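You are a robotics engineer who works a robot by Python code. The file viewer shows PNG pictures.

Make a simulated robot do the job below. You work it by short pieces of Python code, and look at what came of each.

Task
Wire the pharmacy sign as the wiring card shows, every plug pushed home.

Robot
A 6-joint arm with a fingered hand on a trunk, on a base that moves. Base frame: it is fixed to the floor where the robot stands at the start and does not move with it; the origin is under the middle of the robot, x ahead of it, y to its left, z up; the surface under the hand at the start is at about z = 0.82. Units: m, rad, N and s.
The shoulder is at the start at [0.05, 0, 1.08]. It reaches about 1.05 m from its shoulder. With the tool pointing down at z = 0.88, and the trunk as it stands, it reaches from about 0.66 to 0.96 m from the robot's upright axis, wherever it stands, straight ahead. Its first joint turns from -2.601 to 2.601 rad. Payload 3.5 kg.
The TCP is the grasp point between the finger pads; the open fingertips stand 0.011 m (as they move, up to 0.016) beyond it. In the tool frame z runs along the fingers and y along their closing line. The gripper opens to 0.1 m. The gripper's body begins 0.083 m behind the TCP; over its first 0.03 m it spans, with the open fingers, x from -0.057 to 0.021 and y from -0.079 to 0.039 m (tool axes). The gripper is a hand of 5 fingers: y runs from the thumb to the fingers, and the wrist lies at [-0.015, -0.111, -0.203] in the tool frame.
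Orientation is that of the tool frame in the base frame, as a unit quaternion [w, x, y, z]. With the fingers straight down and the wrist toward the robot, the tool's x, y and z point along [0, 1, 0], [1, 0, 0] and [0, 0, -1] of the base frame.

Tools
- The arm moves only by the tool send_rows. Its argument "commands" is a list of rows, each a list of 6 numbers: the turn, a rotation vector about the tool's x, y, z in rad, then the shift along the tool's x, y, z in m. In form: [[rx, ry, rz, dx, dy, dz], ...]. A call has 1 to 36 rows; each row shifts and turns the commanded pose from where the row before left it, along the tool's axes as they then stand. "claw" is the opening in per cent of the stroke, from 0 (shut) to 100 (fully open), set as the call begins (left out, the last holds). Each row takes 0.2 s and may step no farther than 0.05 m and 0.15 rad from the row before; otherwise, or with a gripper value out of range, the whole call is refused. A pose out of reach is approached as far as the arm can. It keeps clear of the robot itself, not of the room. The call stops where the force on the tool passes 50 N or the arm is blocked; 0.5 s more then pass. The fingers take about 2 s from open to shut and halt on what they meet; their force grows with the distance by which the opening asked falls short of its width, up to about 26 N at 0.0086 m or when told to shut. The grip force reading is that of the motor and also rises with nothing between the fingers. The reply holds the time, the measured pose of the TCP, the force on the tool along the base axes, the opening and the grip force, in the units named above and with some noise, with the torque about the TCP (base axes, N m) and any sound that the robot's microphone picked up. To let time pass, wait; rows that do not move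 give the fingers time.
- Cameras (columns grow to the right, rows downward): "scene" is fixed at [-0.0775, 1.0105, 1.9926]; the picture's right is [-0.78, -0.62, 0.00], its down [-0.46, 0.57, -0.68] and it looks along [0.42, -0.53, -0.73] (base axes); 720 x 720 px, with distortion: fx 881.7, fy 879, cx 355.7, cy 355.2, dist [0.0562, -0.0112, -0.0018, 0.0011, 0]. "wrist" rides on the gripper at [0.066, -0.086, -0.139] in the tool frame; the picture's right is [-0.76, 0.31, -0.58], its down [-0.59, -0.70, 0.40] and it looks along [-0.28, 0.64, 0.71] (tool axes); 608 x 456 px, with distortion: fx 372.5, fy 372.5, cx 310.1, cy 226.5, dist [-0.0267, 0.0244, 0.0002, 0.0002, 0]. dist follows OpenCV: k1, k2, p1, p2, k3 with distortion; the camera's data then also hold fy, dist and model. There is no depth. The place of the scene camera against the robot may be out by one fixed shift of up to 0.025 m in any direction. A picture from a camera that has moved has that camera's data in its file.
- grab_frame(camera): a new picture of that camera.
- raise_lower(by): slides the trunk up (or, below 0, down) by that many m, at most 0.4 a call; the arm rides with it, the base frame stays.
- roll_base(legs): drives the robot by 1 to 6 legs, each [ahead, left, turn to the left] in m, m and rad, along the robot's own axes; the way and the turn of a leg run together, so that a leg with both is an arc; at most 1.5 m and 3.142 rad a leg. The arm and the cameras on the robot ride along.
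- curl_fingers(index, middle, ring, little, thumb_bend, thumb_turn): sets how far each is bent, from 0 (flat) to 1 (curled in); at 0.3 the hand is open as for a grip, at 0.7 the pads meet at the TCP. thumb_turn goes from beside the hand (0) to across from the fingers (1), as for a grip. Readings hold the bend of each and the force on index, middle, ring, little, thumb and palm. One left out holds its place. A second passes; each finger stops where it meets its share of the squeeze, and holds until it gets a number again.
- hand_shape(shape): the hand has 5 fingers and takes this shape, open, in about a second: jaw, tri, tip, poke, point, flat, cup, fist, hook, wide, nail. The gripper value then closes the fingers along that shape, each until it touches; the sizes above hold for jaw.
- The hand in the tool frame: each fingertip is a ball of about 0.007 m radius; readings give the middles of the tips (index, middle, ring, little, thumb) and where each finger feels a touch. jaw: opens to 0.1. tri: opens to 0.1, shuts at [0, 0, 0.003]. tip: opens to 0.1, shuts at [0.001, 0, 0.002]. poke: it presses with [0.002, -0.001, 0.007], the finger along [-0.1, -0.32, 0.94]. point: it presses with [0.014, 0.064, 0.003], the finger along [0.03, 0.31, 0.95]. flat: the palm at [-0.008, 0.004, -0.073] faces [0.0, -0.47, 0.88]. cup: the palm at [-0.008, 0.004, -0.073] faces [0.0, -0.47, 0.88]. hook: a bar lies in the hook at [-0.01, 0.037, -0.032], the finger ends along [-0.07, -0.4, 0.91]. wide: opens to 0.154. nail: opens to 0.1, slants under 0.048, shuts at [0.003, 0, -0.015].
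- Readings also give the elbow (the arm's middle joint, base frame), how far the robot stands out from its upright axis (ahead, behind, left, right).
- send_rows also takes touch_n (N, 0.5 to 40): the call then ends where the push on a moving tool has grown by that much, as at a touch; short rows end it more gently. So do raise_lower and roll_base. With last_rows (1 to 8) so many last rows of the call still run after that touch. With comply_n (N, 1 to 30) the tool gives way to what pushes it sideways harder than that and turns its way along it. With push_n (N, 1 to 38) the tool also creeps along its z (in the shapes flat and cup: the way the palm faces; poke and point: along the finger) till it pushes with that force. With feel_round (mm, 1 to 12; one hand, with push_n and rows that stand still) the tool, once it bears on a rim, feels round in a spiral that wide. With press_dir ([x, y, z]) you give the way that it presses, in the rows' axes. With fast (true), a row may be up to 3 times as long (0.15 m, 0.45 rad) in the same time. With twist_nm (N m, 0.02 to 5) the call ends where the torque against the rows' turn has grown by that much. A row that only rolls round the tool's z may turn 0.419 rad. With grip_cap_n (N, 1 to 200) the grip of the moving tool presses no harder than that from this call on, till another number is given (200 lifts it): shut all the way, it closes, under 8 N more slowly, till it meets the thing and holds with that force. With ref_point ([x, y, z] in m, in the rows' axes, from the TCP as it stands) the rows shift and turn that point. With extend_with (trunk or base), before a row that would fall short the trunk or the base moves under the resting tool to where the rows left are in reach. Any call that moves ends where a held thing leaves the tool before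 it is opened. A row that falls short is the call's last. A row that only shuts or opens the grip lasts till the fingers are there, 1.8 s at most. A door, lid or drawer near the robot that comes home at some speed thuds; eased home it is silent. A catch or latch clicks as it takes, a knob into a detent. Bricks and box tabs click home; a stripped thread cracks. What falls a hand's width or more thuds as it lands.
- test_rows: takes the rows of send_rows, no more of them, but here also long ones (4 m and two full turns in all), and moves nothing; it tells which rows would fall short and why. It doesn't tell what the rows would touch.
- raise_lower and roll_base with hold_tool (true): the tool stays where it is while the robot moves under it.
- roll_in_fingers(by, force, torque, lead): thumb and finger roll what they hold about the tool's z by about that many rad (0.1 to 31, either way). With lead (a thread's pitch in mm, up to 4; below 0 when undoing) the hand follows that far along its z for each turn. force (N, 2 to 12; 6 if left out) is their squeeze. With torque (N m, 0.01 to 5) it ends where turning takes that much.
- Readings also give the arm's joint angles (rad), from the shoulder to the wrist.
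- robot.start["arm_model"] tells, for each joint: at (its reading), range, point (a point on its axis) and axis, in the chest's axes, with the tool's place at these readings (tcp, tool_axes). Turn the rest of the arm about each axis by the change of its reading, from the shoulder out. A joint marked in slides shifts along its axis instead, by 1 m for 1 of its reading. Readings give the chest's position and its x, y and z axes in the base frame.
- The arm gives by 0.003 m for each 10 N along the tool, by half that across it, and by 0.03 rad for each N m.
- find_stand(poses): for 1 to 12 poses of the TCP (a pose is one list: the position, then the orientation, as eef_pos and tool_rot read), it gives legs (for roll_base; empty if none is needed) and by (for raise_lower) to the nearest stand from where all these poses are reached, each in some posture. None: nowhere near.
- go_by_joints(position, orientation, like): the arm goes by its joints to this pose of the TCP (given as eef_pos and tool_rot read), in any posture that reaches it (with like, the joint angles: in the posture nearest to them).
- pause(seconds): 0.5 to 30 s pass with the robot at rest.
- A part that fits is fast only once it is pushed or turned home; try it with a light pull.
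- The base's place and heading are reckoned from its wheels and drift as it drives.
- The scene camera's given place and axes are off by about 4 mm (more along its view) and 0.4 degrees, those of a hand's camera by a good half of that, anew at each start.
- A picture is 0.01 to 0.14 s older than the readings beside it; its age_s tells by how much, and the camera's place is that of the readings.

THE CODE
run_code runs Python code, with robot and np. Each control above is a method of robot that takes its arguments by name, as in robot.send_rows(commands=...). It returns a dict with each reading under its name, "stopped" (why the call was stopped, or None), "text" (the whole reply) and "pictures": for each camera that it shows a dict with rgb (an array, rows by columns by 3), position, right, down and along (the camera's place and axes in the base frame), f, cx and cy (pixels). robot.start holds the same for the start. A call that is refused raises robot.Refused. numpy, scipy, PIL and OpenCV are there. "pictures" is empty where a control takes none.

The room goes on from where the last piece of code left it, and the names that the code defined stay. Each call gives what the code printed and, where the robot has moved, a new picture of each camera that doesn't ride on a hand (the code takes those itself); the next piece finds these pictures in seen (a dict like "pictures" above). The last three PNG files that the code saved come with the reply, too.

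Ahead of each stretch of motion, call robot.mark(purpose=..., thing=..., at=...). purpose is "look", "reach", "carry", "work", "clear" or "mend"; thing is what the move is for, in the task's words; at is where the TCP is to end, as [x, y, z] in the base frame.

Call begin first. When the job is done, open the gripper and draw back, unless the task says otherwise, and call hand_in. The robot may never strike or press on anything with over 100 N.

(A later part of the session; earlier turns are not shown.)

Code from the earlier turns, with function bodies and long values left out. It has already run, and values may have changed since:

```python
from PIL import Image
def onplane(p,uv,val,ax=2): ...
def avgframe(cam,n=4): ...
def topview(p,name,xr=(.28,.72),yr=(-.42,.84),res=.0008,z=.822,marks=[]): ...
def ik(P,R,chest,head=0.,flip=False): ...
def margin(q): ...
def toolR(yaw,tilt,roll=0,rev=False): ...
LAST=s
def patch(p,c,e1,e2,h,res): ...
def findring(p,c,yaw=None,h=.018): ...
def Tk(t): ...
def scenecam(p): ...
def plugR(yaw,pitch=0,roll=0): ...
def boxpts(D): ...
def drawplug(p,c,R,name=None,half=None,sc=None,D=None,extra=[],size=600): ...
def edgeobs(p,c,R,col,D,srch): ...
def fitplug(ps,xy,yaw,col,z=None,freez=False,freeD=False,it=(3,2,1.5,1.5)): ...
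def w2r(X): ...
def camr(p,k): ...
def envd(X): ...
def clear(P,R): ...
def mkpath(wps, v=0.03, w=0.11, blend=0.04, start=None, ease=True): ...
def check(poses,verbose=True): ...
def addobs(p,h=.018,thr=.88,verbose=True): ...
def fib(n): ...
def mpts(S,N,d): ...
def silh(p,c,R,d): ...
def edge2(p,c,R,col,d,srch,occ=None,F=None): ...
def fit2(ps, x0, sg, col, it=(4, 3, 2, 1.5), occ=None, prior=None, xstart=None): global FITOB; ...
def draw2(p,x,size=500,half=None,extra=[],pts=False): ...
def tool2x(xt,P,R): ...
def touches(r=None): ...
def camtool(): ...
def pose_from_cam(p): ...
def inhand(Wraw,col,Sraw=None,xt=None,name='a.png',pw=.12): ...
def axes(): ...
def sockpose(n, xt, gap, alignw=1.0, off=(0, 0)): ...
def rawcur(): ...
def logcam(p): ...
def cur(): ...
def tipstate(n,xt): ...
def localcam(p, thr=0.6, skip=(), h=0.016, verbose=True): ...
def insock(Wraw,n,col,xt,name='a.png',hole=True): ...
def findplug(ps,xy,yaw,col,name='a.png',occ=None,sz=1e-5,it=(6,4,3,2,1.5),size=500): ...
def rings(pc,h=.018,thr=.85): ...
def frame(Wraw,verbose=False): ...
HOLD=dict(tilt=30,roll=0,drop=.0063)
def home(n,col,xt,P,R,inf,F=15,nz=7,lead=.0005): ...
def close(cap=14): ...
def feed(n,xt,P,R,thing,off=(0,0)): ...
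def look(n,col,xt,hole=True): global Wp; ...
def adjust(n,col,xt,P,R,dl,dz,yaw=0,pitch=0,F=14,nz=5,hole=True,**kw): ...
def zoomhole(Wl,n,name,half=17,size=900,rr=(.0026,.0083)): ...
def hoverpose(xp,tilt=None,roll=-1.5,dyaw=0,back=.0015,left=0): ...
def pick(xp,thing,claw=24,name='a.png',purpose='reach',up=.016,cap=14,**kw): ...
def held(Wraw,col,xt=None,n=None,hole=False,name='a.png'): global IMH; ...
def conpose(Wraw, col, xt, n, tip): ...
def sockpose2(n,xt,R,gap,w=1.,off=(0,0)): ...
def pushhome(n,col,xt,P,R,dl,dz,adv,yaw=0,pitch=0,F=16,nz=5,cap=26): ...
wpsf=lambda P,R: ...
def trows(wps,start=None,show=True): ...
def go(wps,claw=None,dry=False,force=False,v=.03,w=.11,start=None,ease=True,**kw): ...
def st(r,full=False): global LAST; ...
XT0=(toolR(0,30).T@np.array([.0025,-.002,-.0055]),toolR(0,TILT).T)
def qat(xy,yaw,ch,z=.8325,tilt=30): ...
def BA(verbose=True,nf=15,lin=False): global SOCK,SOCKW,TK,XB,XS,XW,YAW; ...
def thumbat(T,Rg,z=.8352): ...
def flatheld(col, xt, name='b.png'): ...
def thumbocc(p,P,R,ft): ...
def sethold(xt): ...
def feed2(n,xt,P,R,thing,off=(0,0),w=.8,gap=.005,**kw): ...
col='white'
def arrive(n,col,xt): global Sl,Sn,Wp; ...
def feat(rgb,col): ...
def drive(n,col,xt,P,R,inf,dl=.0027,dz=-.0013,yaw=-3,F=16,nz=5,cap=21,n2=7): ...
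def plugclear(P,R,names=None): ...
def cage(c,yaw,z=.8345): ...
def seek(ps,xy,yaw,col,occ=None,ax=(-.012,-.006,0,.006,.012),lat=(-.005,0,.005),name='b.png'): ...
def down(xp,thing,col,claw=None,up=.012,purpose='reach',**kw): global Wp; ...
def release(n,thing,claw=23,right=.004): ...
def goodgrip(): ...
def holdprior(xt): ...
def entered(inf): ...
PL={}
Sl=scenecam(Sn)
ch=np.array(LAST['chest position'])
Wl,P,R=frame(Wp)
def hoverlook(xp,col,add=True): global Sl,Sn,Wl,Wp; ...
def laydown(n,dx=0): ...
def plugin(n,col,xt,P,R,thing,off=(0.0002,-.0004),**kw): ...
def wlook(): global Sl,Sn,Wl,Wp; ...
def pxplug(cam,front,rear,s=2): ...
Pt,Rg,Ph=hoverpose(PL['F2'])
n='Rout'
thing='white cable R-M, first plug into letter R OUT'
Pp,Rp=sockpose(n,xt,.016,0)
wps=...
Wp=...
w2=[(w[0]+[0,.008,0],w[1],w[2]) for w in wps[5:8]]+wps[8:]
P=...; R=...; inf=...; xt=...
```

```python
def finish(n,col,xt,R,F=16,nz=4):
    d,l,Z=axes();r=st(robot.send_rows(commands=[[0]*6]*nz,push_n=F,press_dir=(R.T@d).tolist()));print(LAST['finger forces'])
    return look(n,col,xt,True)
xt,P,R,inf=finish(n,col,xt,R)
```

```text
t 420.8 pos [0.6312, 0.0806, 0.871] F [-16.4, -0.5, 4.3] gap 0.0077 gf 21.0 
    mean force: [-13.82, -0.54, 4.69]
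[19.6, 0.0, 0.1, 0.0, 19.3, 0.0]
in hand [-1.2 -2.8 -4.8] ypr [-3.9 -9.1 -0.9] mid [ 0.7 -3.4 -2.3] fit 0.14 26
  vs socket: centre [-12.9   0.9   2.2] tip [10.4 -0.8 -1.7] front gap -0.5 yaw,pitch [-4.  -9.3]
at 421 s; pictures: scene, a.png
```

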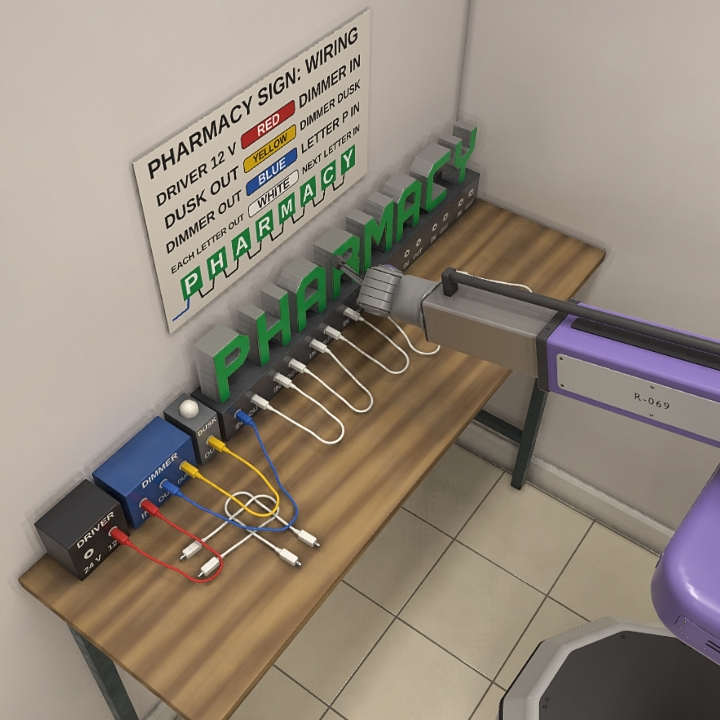

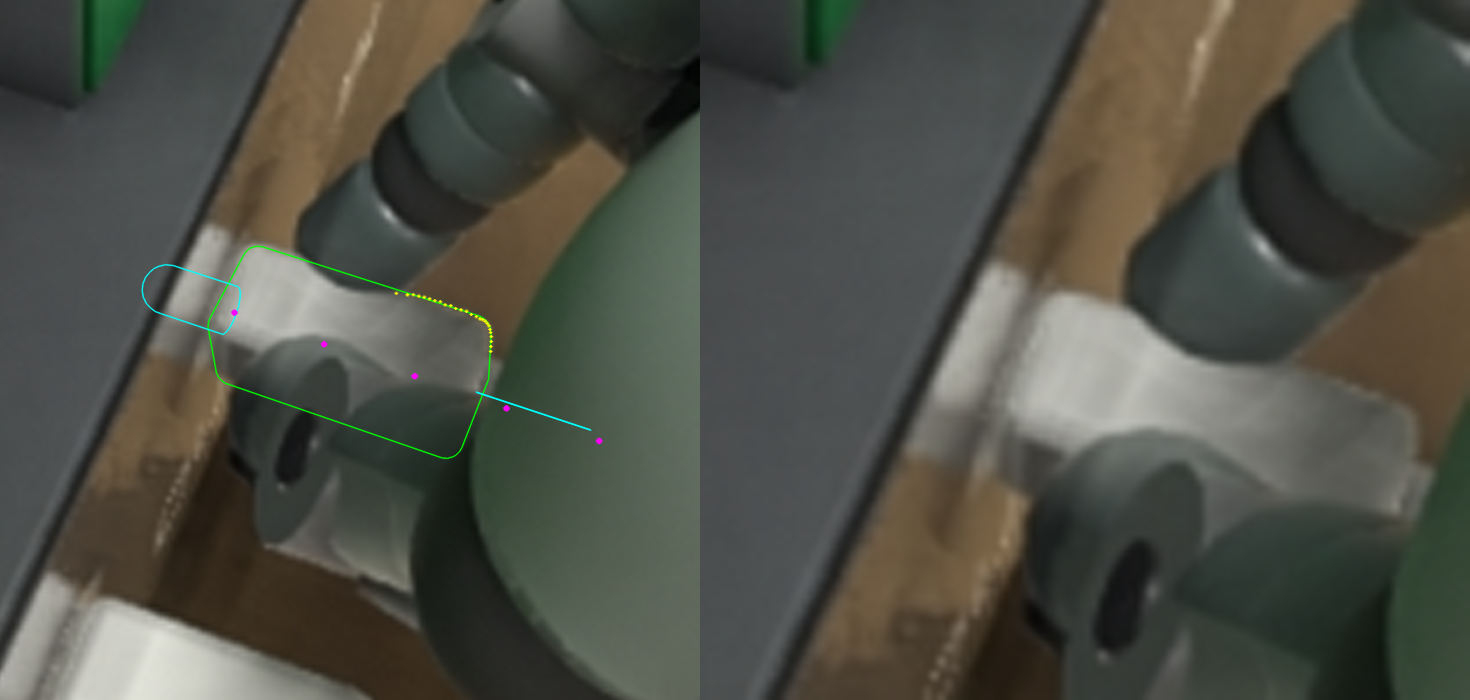

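```python
P,R=release('Rout',thing,right=.005)
thing='second plug of white cable R-M'
Pw=np.array([.51,-.005,.893]);Rw=toolR(-8,30,-1)
robot.mark(purpose='reach',thing=thing,at=[.55,-.015,.833])
go([(P+[-.022,-.002,.036],R,.02),(Pw+[.03,.02,.012],Rw),(Pw,Rw,.02)],claw=27)
P,R=wlook()
```

```text
t 422.1 pos [0.6313, 0.0776, 0.8685] F [-0.6, -0.3, -0.1] gap 0.0265 gf 0.0 
[-0.0001, 0.0188, 0.0037] [0.0002, -0.021, 0.0031] [0.0, 0.1, 0.0, 0.0, 0.1, 0.1]
rows 10 margin 0.35 at 9 [ 0.1   1.33  0.    0.07 -0.83 -1.02  2.12] clear 0.020 (part 2 at 0) jump 0.03
t 424.7 pos [0.5095, -0.0047, 0.8924] F [0.5, 0.3, -0.6] gap 0.0279 gf 0.1 
  err [-1.2085  0.0985 -0.2589] [ 0.06 -0.41  0.07]
at 425 s; pictures: scene, c.png
```

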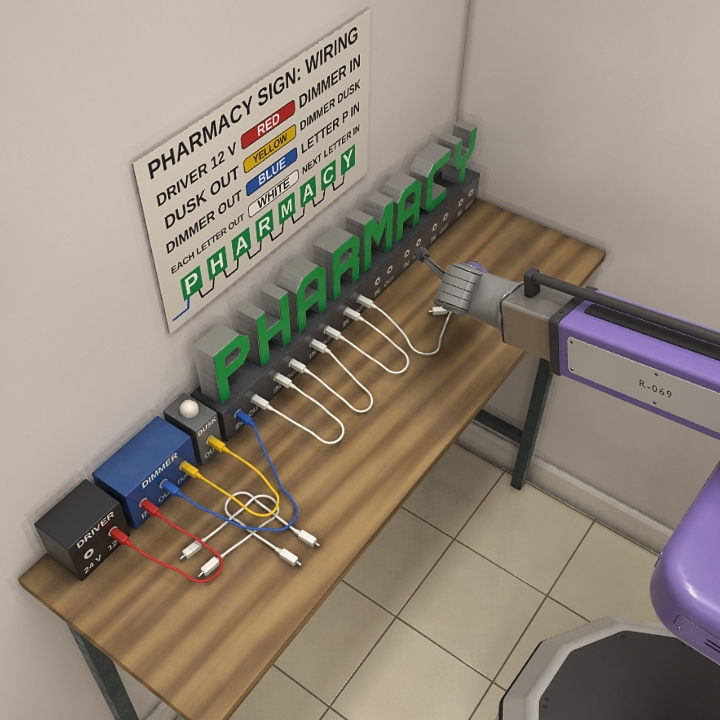

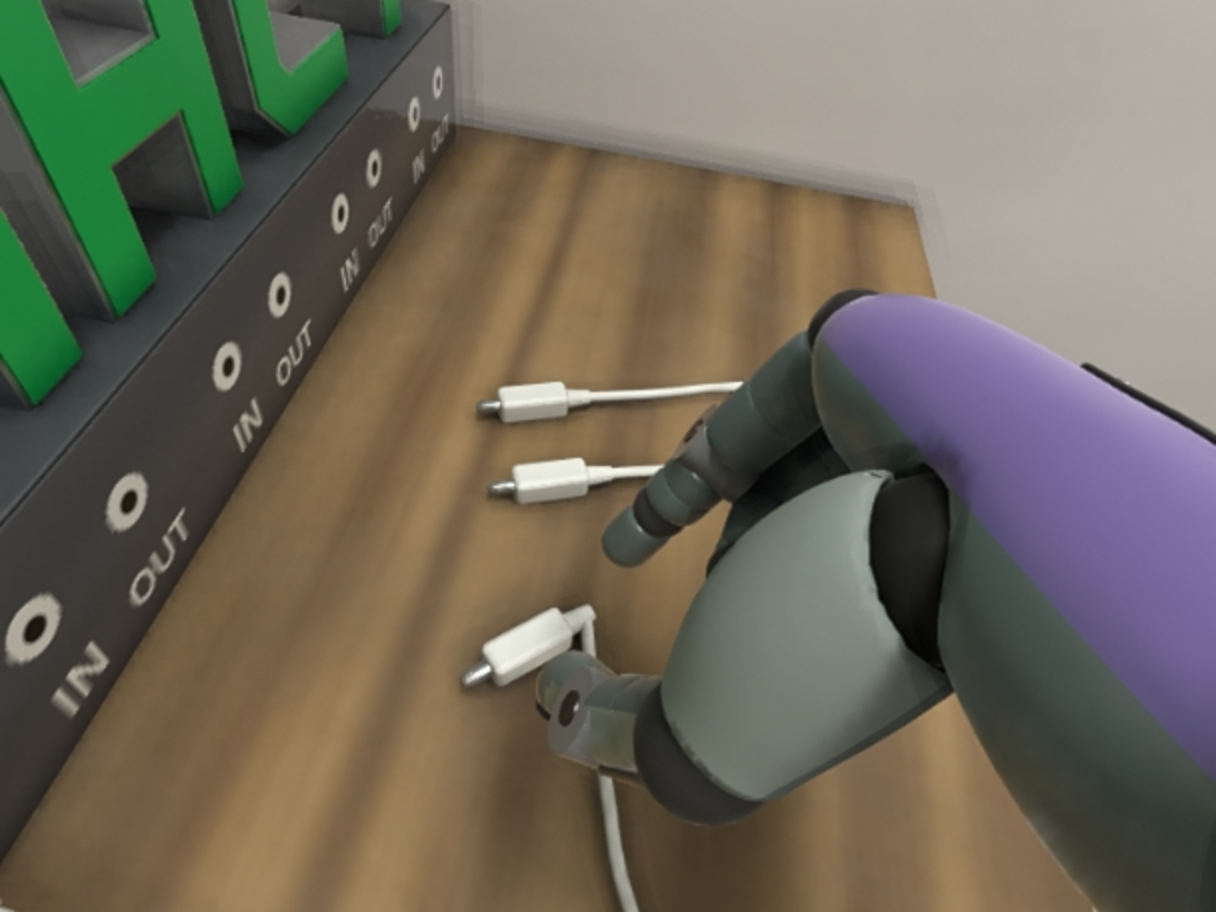

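```python
xy,y=pxplug(Wl,(490,668),(566,627));print(xy,y)
xq=seek([Wl],xy,y,col,[thumbocc(Wl,P,R,LAST['fingertips'])],ax=(-.004,0,.004),lat=(-.003,0,.003),name='a.png')
M=plugR(xq[3])
for z in (.826,.832):print(z,[(M.T@(onplane(Wl,np.array(a)/2,z)-xq[:3])*1000)[:2].round(1).tolist() for a in [(588,620),(590,650),(606,780),(615,850)]])
topview(Sl,'b.png',xr=(.42,.66),yr=(-.16,.14),res=.0003)
Pt,Rg,Ph=hoverpose(xq);print(margin(ik(Pt,Rg,ch)),margin(ik(Ph,Rg,ch)))
```

```text
[ 0.5307 -0.0222] 44.16845744188051
plug [ 0.5316 -0.0237  0.8258] yaw 45.0 0.16 71
0.826 [[-21.3, 3.0], [-16.0, 12.2], [2.4, 48.1], [10.6, 64.6]]
0.832 [[-19.1, 5.4], [-13.9, 14.4], [3.9, 49.3], [12.0, 65.3]]
0.40613343665375723 0.2899191300722531
at 425 s; pictures: a.png, b.png
```

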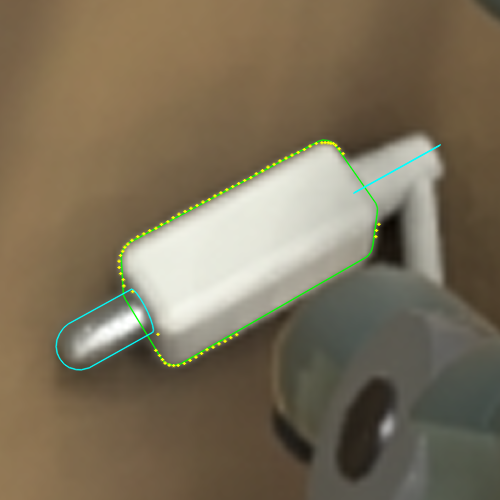

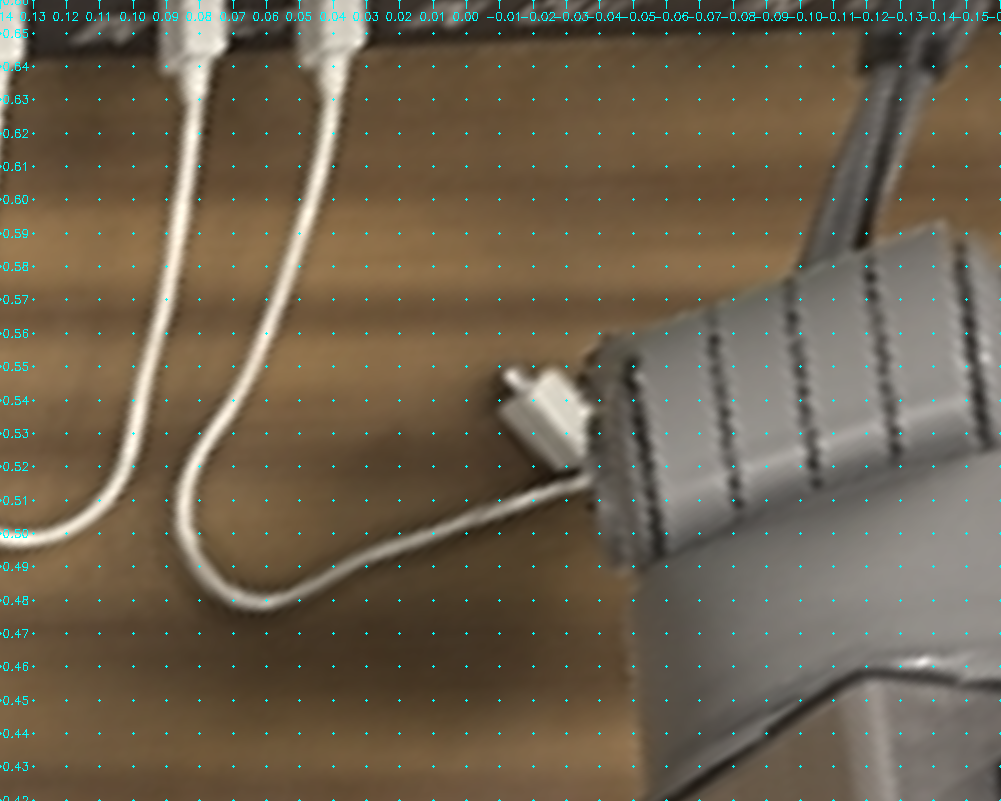

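```python
Pt,Rg,Ph=hoverpose(xq,dyaw=-10)
robot.mark(purpose='reach',thing=thing,at=Pt.tolist())
go([(Ph+[.006,.004,0],Rg,.02)],w=.13);xp=hoverlook(xq,col)
ok,xq=down(xp,thing,col,up=.016,back=.001,left=.0003,dyaw=-10)
if ok:
    ok=close(21);xt=flatheld(col,XT0,'a.png');holdprior(xt);print(goodgrip())
```

```text
rows 9 margin 0.21 at 5 [ 0.29  1.27  0.    0.04 -0.45 -0.51  1.35] clear 0.039 (part 7 at 8) jump 0.29
t 427.4 pos [0.5109, -0.0331, 0.862] F [-0.6, 0.4, -0.1] gap 0.0279 gf 0.0 
  err [0.7776 2.3631 0.6905] [-0.13  0.35 -0.16]
plug [ 0.5328 -0.0226  0.8258] yaw 44.8 0.31 103
rows 12 margin 0.27 at 0 [ 0.36  1.26  0.    0.05 -0.06 -0.44  0.81] clear 0.003 (part 7 at 11) jump 0.01
t 430.4 pos [0.5312, -0.0261, 0.8341] F [0.3, -0.4, -0.2] gap 0.029 gf 0.1 STOP stopped in row 12: the force on the tool changed by as much as
  err [-1.1193 -1.4637  6.8968] [0.17 0.05 0.02]
plug [ 0.5318 -0.0234  0.8258] yaw 44.2 0.15 100
z 0.8338 hand off [ 0.5 -0.8  0.8] dyaw -0.7 [0.1, 0.0, 0.1, 0.0, 0.6, 0.0] [0.0, 0.0207, 0.0039] [0.0002, -0.021, 0.0031]
t 432.3 pos [0.5312, -0.0261, 0.8339] F [-1.1, 0.3, 0.6] gap 0.007 gf 9.3 
[9.1, 0.1, 0.0, 0.1, 9.1, 0.0] [0.0004, 0.0123, 0.0022] [-0.0004, -0.0089, 0.0032]
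flat in hand [ 3.  -2.9 -5.9] ypr [ 6.1 -0.1  0.3] z 0.8273 0.14 55
True
at 432 s; pictures: scene, c.png, b.png, a.png
```

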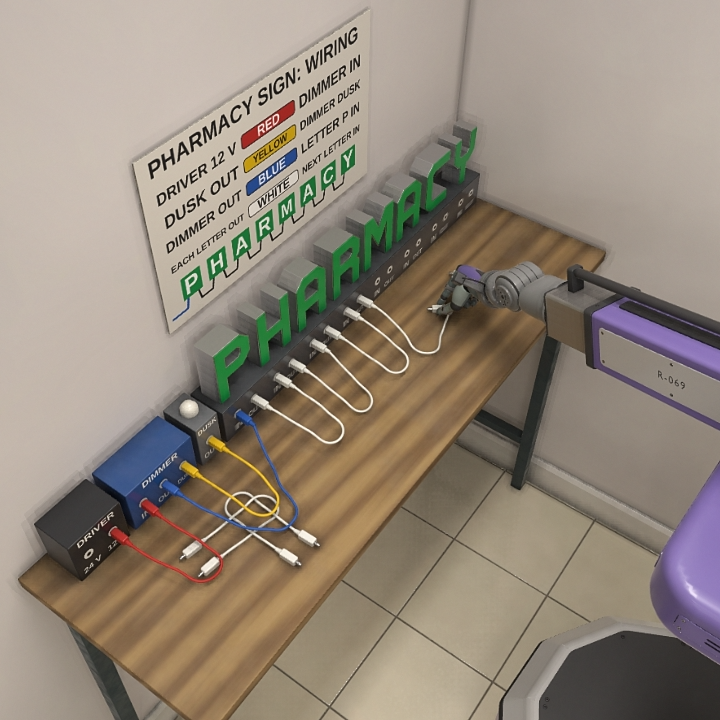

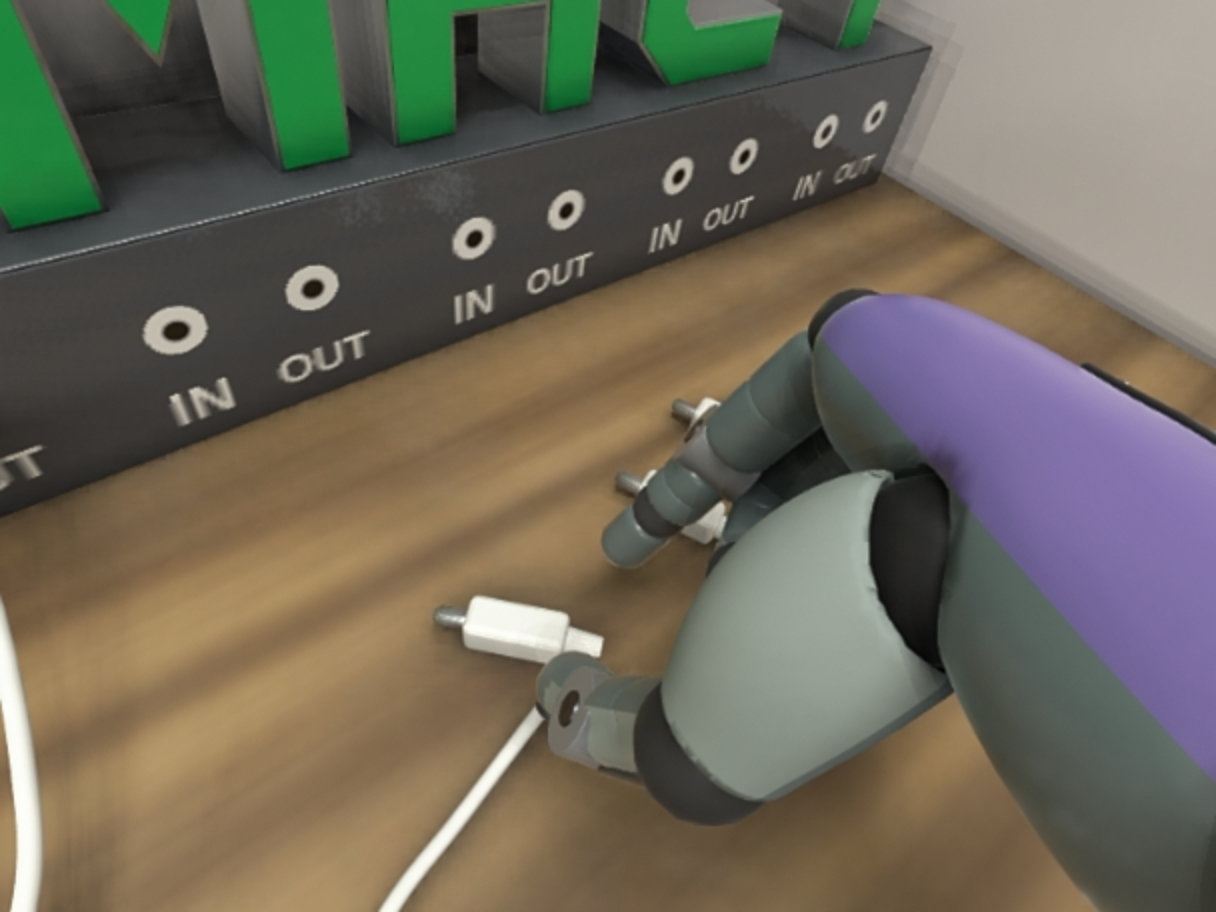

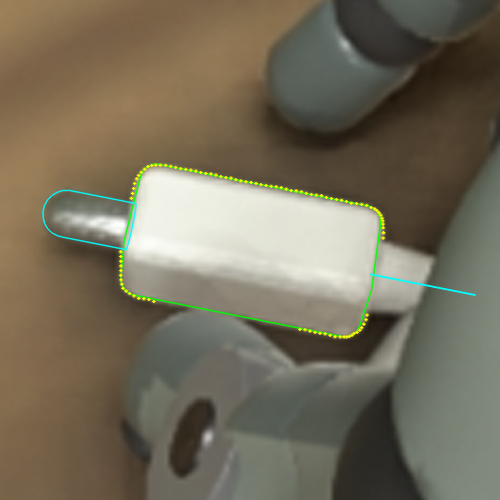

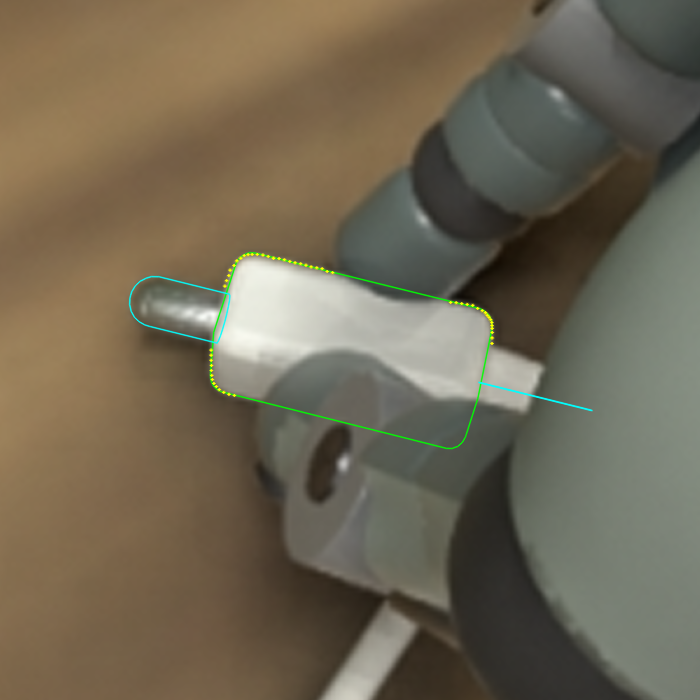

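```python
def nominal(xt):return (xt[0],toolR(0,30,0).T)
n='Min';thing='second plug of white cable R-M, into letter M IN'
Pp,Rp=sockpose(n,nominal(xt),.015,0);P,R=cur()
robot.mark(purpose='carry',thing=thing,at=Pp.tolist())
go([(P+[.003,.003,.024],toolR(29,30,-1),.012),(Pp+[-.015,-.006,.001],toolR(6,30),.02),(Pp,Rp,.015)],grip_cap_n=21)
xt,P,R,inf=arrive(n,col,xt);Image.open('a.png').save('c.png')
if abs(inf['yaw'])<.09 and abs(inf['pitch'])<.06:snap,xt,P,R,inf=plugin(n,col,xt,P,R,thing,dl=.0025,yaw=-2.5,nz=6)
```

```text
rows 10 margin 0.35 at 2 [ 0.31  1.25  0.    0.07 -0.28 -0.45  1.11] clear 0.012 (part 7 at 0) jump 0.21
t 434.9 pos [0.6058, 0.021, 0.871] F [0.3, 0.3, -0.1] gap 0.0079 gf 9.6 
  err [ 1.1247  0.3921 -0.9053] [-0.23 -0.18  0.18]
[9.0, 0.0, 0.0, 0.0, 8.9, 0.0] [0.0004, 0.0123, 0.0022] [0.0007, -0.0086, 0.0016]
in hand [ 3.6 -3.6 -5.8] ypr [1.4 0.4 1.8] mid [ 2.4 -3.4 -1.8] fit 0.13 56
  vs socket: centre [-36.9  -0.7  -0.3] tip [-13.2  -0.1  -0. ] front gap 23.2 yaw,pitch [1.5 0.6]
rows 10 margin 0.67 at 0 [ 0.08  1.33  0.    0.15 -0.78 -0.91  2.  ] clear 0.021 (part 2 at 9) jump 0.01
t 437.2 pos [0.6226, 0.0213, 0.8716] F [0.1, -1.9, -0.2] gap 0.0089 gf 14.0 STOP stopped in row 9: the force on the tool changed by as much as 
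  err [-6.46   -0.304   0.9224] [ 0.37 -0.23 -0.09]
[12.9, 0.1, 0.0, 0.0, 11.5, 0.0] [0.0012, 0.0133, 0.0026] [0.0002, -0.0078, 0.002]
in hand [ 3.7 -3.7 -5.8] ypr [ 3.  -0.5 -0.2] mid [ 3.1 -2.8 -1.5] fit 0.11 57
  vs socket: centre [-21.6  -0.5   0.6] tip [2.1 0.2 0.4] front gap 7.9 yaw,pitch [ 1.5 -0.6]
t 440.4 pos [0.6314, 0.0268, 0.8713] F [-14.0, -4.8, 3.1] gap 0.0069 gf 20.5 
    mean force: [-11.97, -3.74, 3.49] | heard: snap
[22.8, 0.0, 0.0, 0.0, 19.1, 0.1] [0.0012, 0.0136, 0.0039] [-0.0001, -0.0068, 0.0025]
in hand [ 0.5 -4.9 -5.8] ypr [ 0.8 -2.2 -1.1] mid [ 1.2 -4.1 -2.3] fit 0.15 23
  vs socket: centre [-12.8   0.9   0.5] tip [10.8 -0.6 -0.6] front gap -0.8 yaw,pitch [-3.7 -2.8]
SNAP
at 440 s; pictures: scene, c.png, b.png, a.png
```

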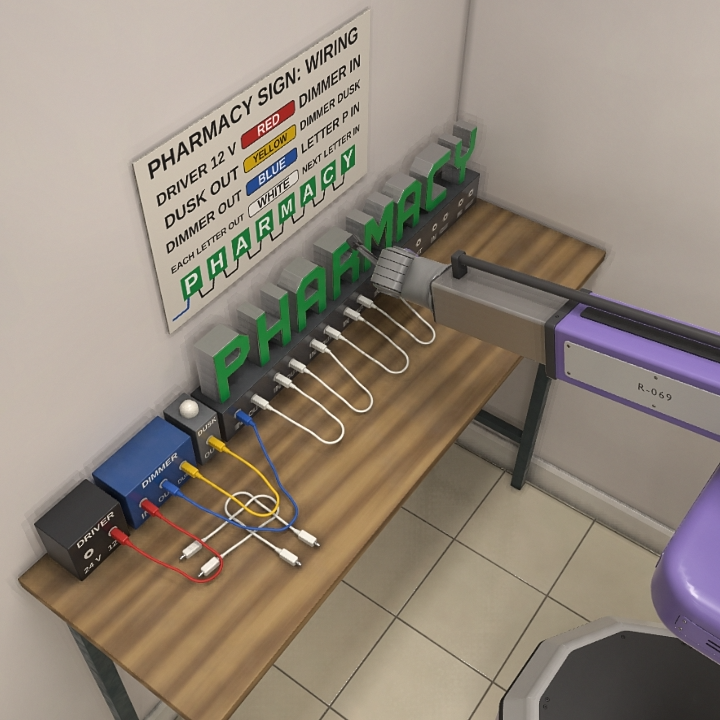

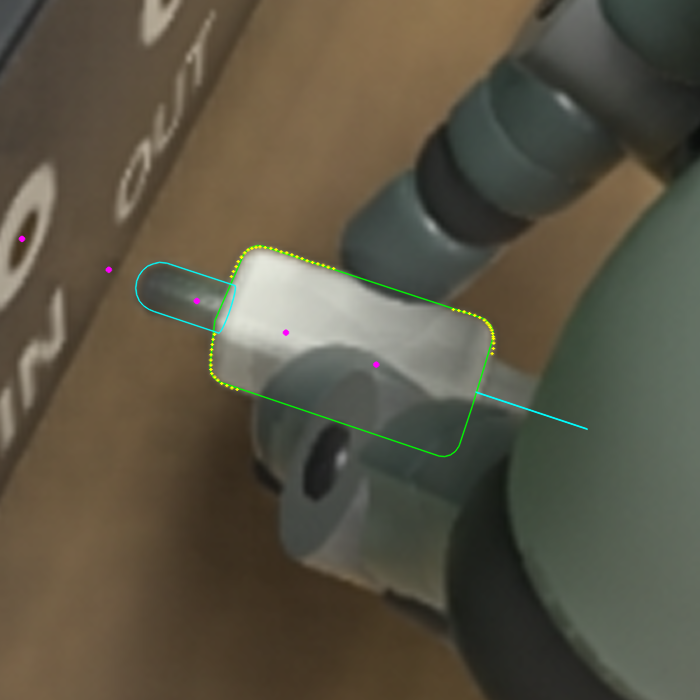

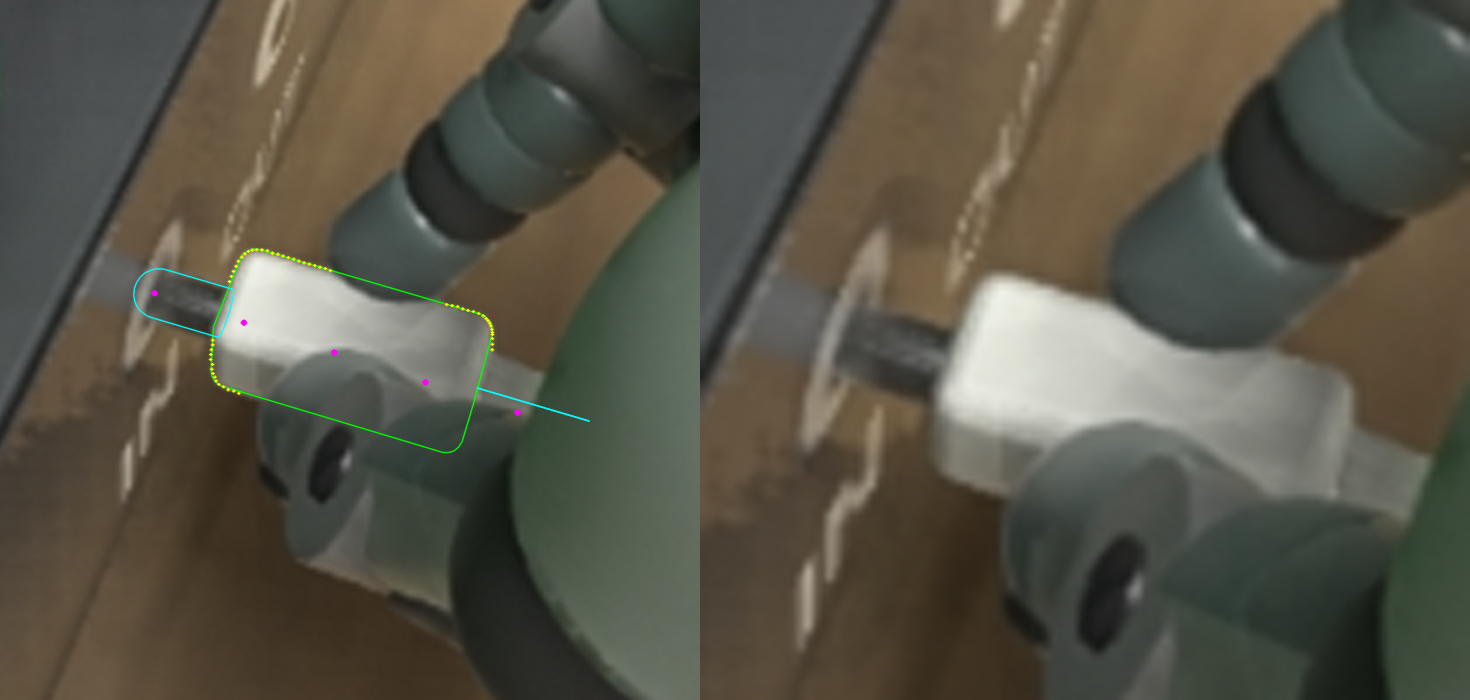

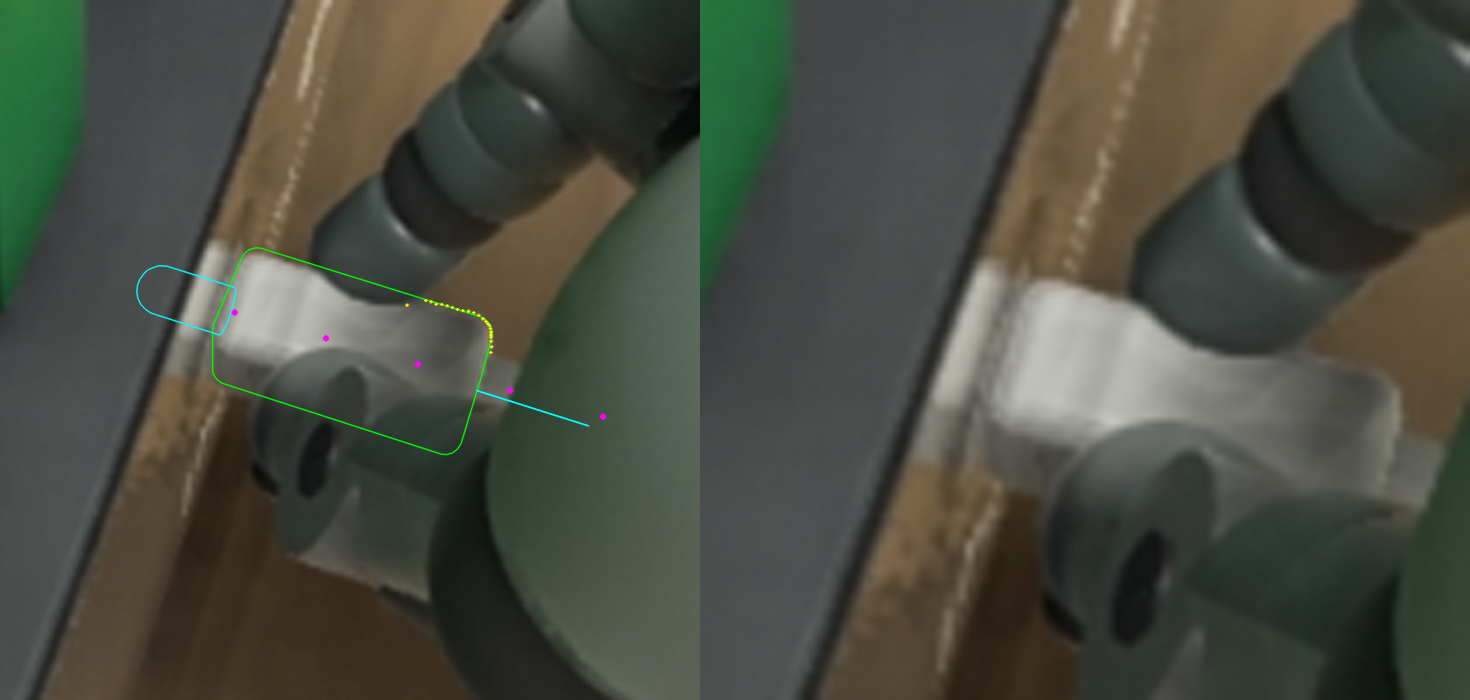

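```python
Pt,Rg,Ph=hoverpose(PL['G1'])
P,R=release('Min',thing,right=.006);thing='first plug of white cable M-A'
wps=[(P+[-.022,-.004,.036],R,.02),(np.array([.545,-.075,.895]),toolR(16,30)),(Ph,Rg,.02)]
robot.mark(purpose='reach',thing=thing,at=Pt.tolist())
go(wps,claw=27,w=.13);xp=hoverlook(PL['G1'],col)
ok,xq=down(xp,thing,col,up=.014,back=.0015,left=.0008)
if ok:
    ok=close(21);xt=flatheld(col,XT0,'a.png');holdprior(xt);print(goodgrip())
```

```text
t 441.7 pos [0.6321, 0.0206, 0.8674] F [-0.7, -0.6, 0.0] gap 0.0259 gf 0.1 
[0.0003, 0.02, 0.0043] [0.0004, -0.0201, 0.0031] [0.0, 0.0, 0.0, 0.0, 0.0, 0.0]
rows 11 margin 0.36 at 10 [ 0.43  1.28  0.    0.07 -0.24 -0.46  1.06] clear 0.015 (part 2 at 0) jump 0.17
t 444.3 pos [0.5101, -0.1006, 0.8651] F [0.0, -0.7, 0.6] gap 0.0259 gf 0.0 
  err [ 0.0028 -0.9236  1.2836] [-0.05 -0.21 -0.08]
plug [ 0.5415 -0.0913  0.8258] yaw 24.8 0.18 110
rows 13 margin 0.38 at 0 [ 0.43  1.27  0.    0.08 -0.25 -0.46  1.07] clear 0.003 (part 7 at 12) jump 0.01
t 447.5 pos [0.5389, -0.0917, 0.8325] F [0.0, 0.2, -0.2] gap 0.0261 gf 0.0 STOP stopped in row 13: the force on the tool changed by as much as
  err [0.0728 1.7856 5.1137] [0.04 0.   0.05]
plug [ 0.541  -0.0908  0.8258] yaw 24.6 0.13 105
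z 0.8327 hand off [ 0.9 -0.4  0.3] dyaw -0.3 [0.1, 0.1, 0.1, 0.1, 0.6, 0.0] [0.0003, 0.02, 0.0043] [0.0003, -0.0216, 0.0017]
t 449.9 pos [0.5379, -0.0915, 0.8318] F [0.5, 0.4, 2.5] gap 0.0073 gf 17.8 
[15.1, 0.0, 0.1, 0.0, 16.2, 0.1] [0.001, 0.0118, 0.0027] [0.0009, -0.0085, 0.0021]
flat in hand [ 2.4 -2.  -5.5] ypr [ 1.9 -0.   0.1] z 0.8269 0.13 55
True
at 450 s; pictures: scene, c.png, b.png, a.png
```

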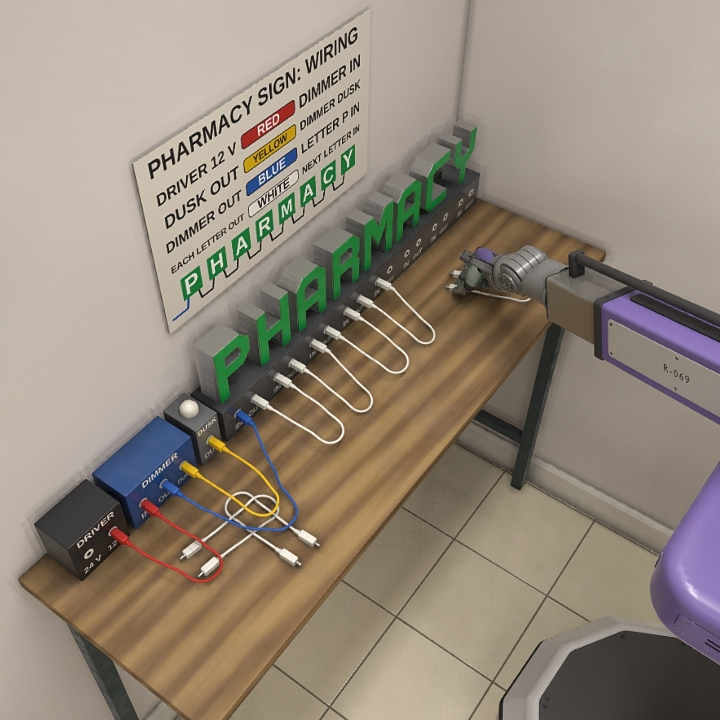

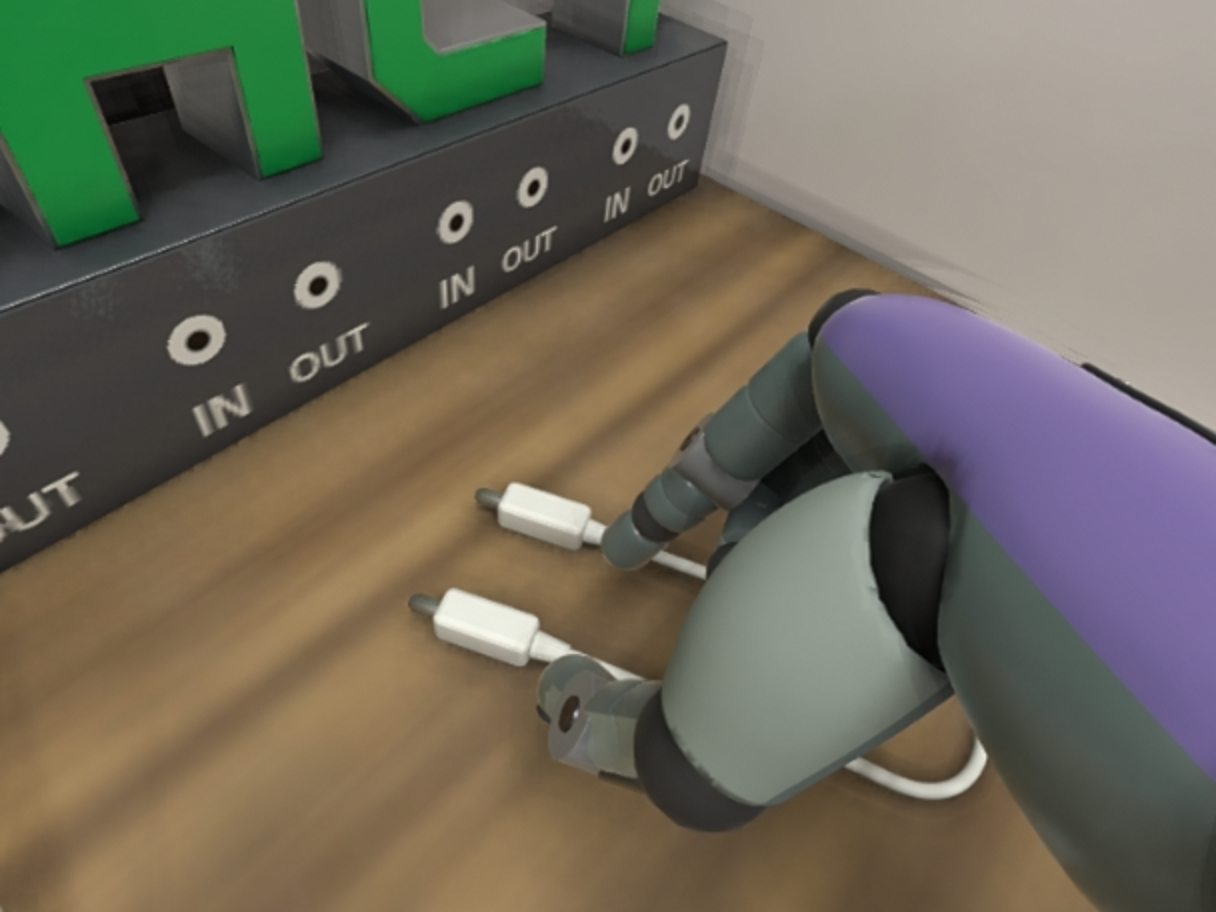

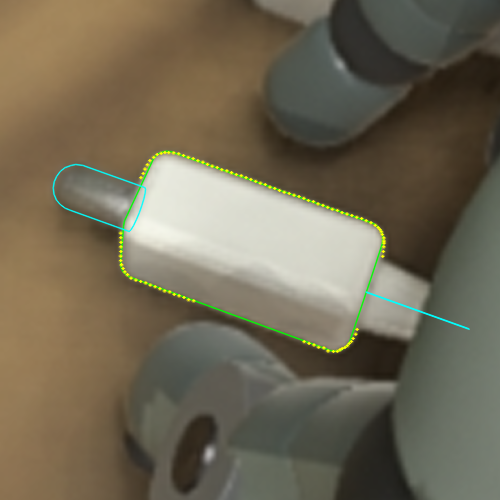

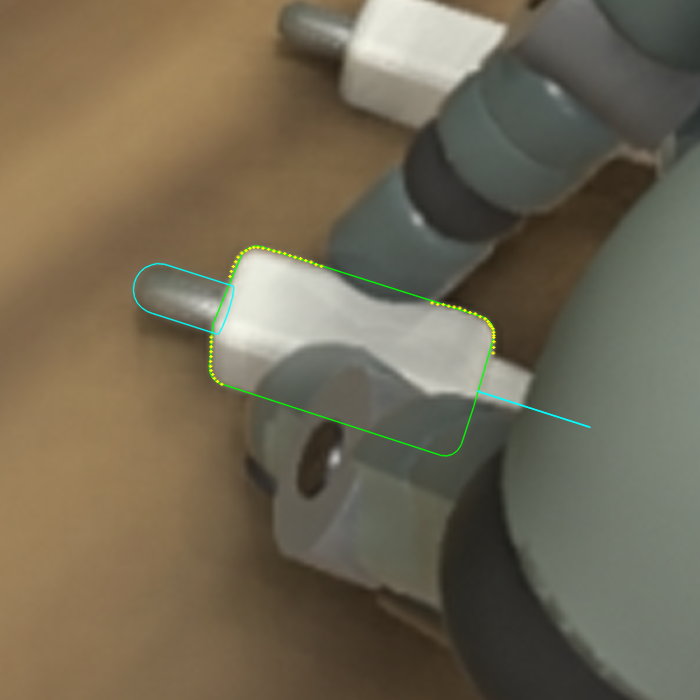

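```python
def tosocket(n,xt,wps,thing,**kw):
    Pp,Rp=sockpose(n,nominal(xt),.015,0)
    robot.mark(purpose='carry',thing=thing,at=Pp.tolist())
    go(wps+[(Pp+[-.015,-.006,.001],toolR(5,30),.02),(Pp,Rp,.015)],grip_cap_n=21)
    xt,P,R,inf=arrive(n,col,xt);Image.open('a.png').save('c.png');snap=False
    if abs(inf['yaw'])<.09 and abs(inf['pitch'])<.06:snap,xt,P,R,inf=plugin(n,col,xt,P,R,thing,dl=.0023,yaw=-2.5,nz=6)
    return snap,xt,P,R,inf
n='Mout';thing='first plug of white cable M-A, into letter M OUT';P,R=cur()
snap,xt,P,R,inf=tosocket(n,xt,[(P+[.002,.004,.028],toolR(21,30,-1),.012)],thing)
```

```text
rows 10 margin 0.48 at 2 [ 0.37  1.27  0.    0.1  -0.38 -0.49  1.25] clear 0.011 (part 7 at 0) jump 0.16
t 452.4 pos [0.6069, -0.0206, 0.8694] F [0.5, 0.1, 0.0] gap 0.0167 gf 9.6 
  err [ 0.7788 -0.7173 -1.0846] [-0.2  -0.15  0.21]
[7.8, 0.0, 0.0, 0.0, 7.8, 0.0] [0.0006, 0.0117, 0.0017] [0.0035, -0.0105, 0.0029]
in hand [ 3.5 -2.2 -5.4] ypr [-8.3  2.  -2. ] mid [ 3.  -1.3 -1.9] fit 0.19 54
  vs socket: centre [-37.4  -1.6  -0.5] tip [-13.9  -5.    0.4] front gap 23.8 yaw,pitch [-8.1  2.2]
at 453 s; pictures: scene, a.png, c.png
```

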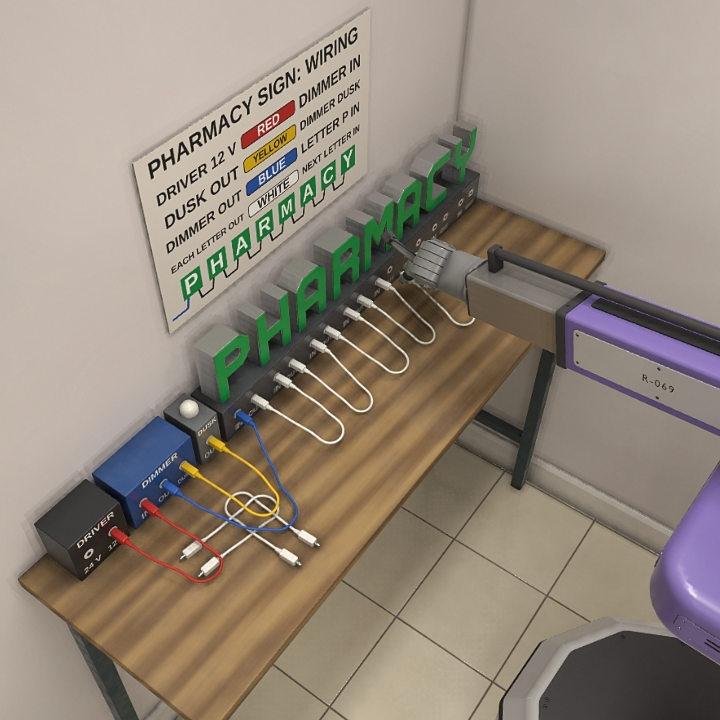

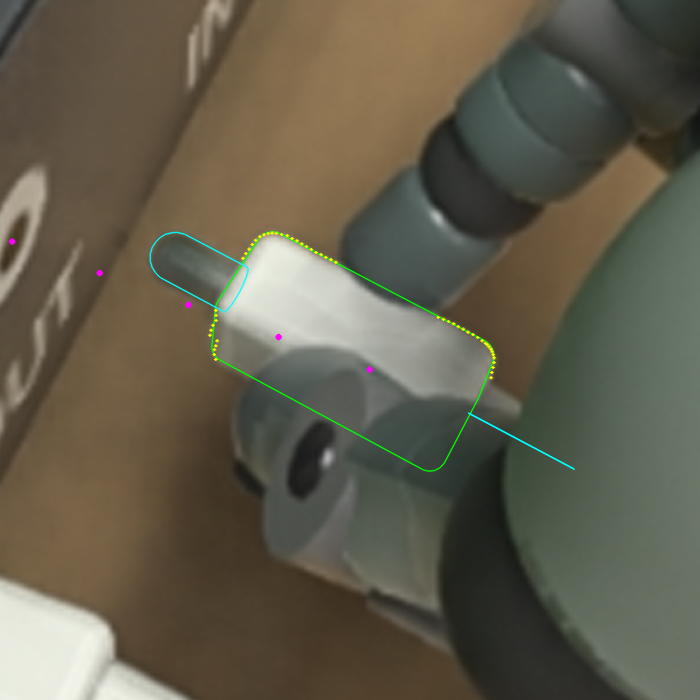

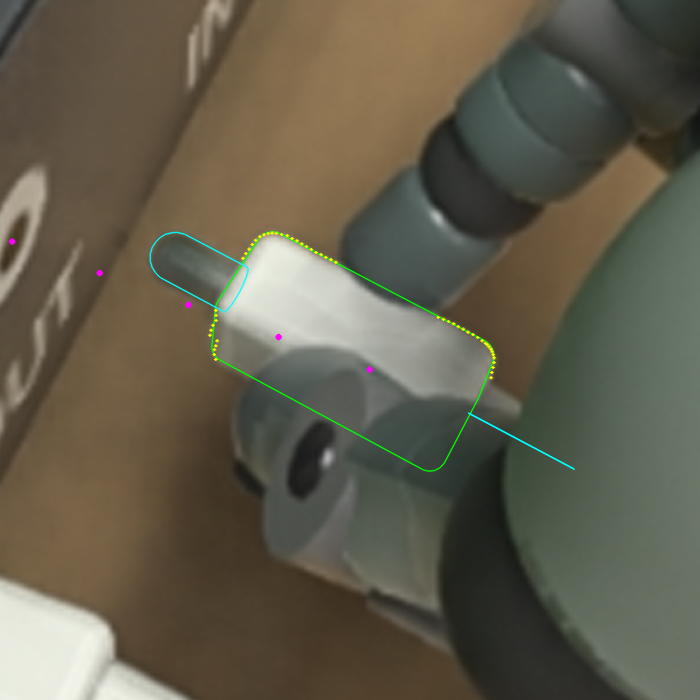

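```python
HOLD.update(yaw=np.radians(-8),sy=.025,sp=.025)
xt,P,R,inf=held(Wp,col,xt,n,name=None)
feed2(n,xt,P,R,thing,w=.75,off=(0.0002,-.0004),grip_cap_n=21)
HOLD.update(yaw=np.radians(-6),sy=.05,sp=.025)
xt,P,R,inf=look(n,col,xt,False)
```

```text
in hand [ 3.4 -2.2 -5.3] ypr [-9.2  0.9 -1.2] mid [ 3.  -1.3 -1.9] fit 0.19 53
  vs socket: centre [-37.4  -1.6  -0.5] tip [-14.   -5.3  -0.1] front gap 23.9 yaw,pitch [-9.   1.1]
rows 10 margin 0.67 at 0 [ 0.16  1.33  0.    0.15 -0.74 -0.82  1.88] clear 0.032 (part 2 at 9) jump 0.05
t 455.2 pos [0.6214, -0.0193, 0.8701] F [-0.8, -2.6, 0.6] gap 0.0067 gf 14.8 STOP stopped in row 9: the force on the tool changed by as much as 
  err [-6.3657 -1.041   1.5998] [-0.16  0.11 -0.39]
[13.6, 0.1, 0.0, 0.0, 11.9, 0.0] [0.0015, 0.0104, 0.0034] [0.0026, -0.0098, 0.0018]
in hand [ 2.7 -2.1 -5.5] ypr [-9.   0.3 -0.7] mid [ 2.8 -2.  -1.8] fit 0.18 49
  vs socket: centre [-22.2   0.4  -0.5] tip [ 1.5 -0.6 -0.6] front gap 8.5 yaw,pitch [-2.4 -0.4]
at 455 s; pictures: scene, a.png
```

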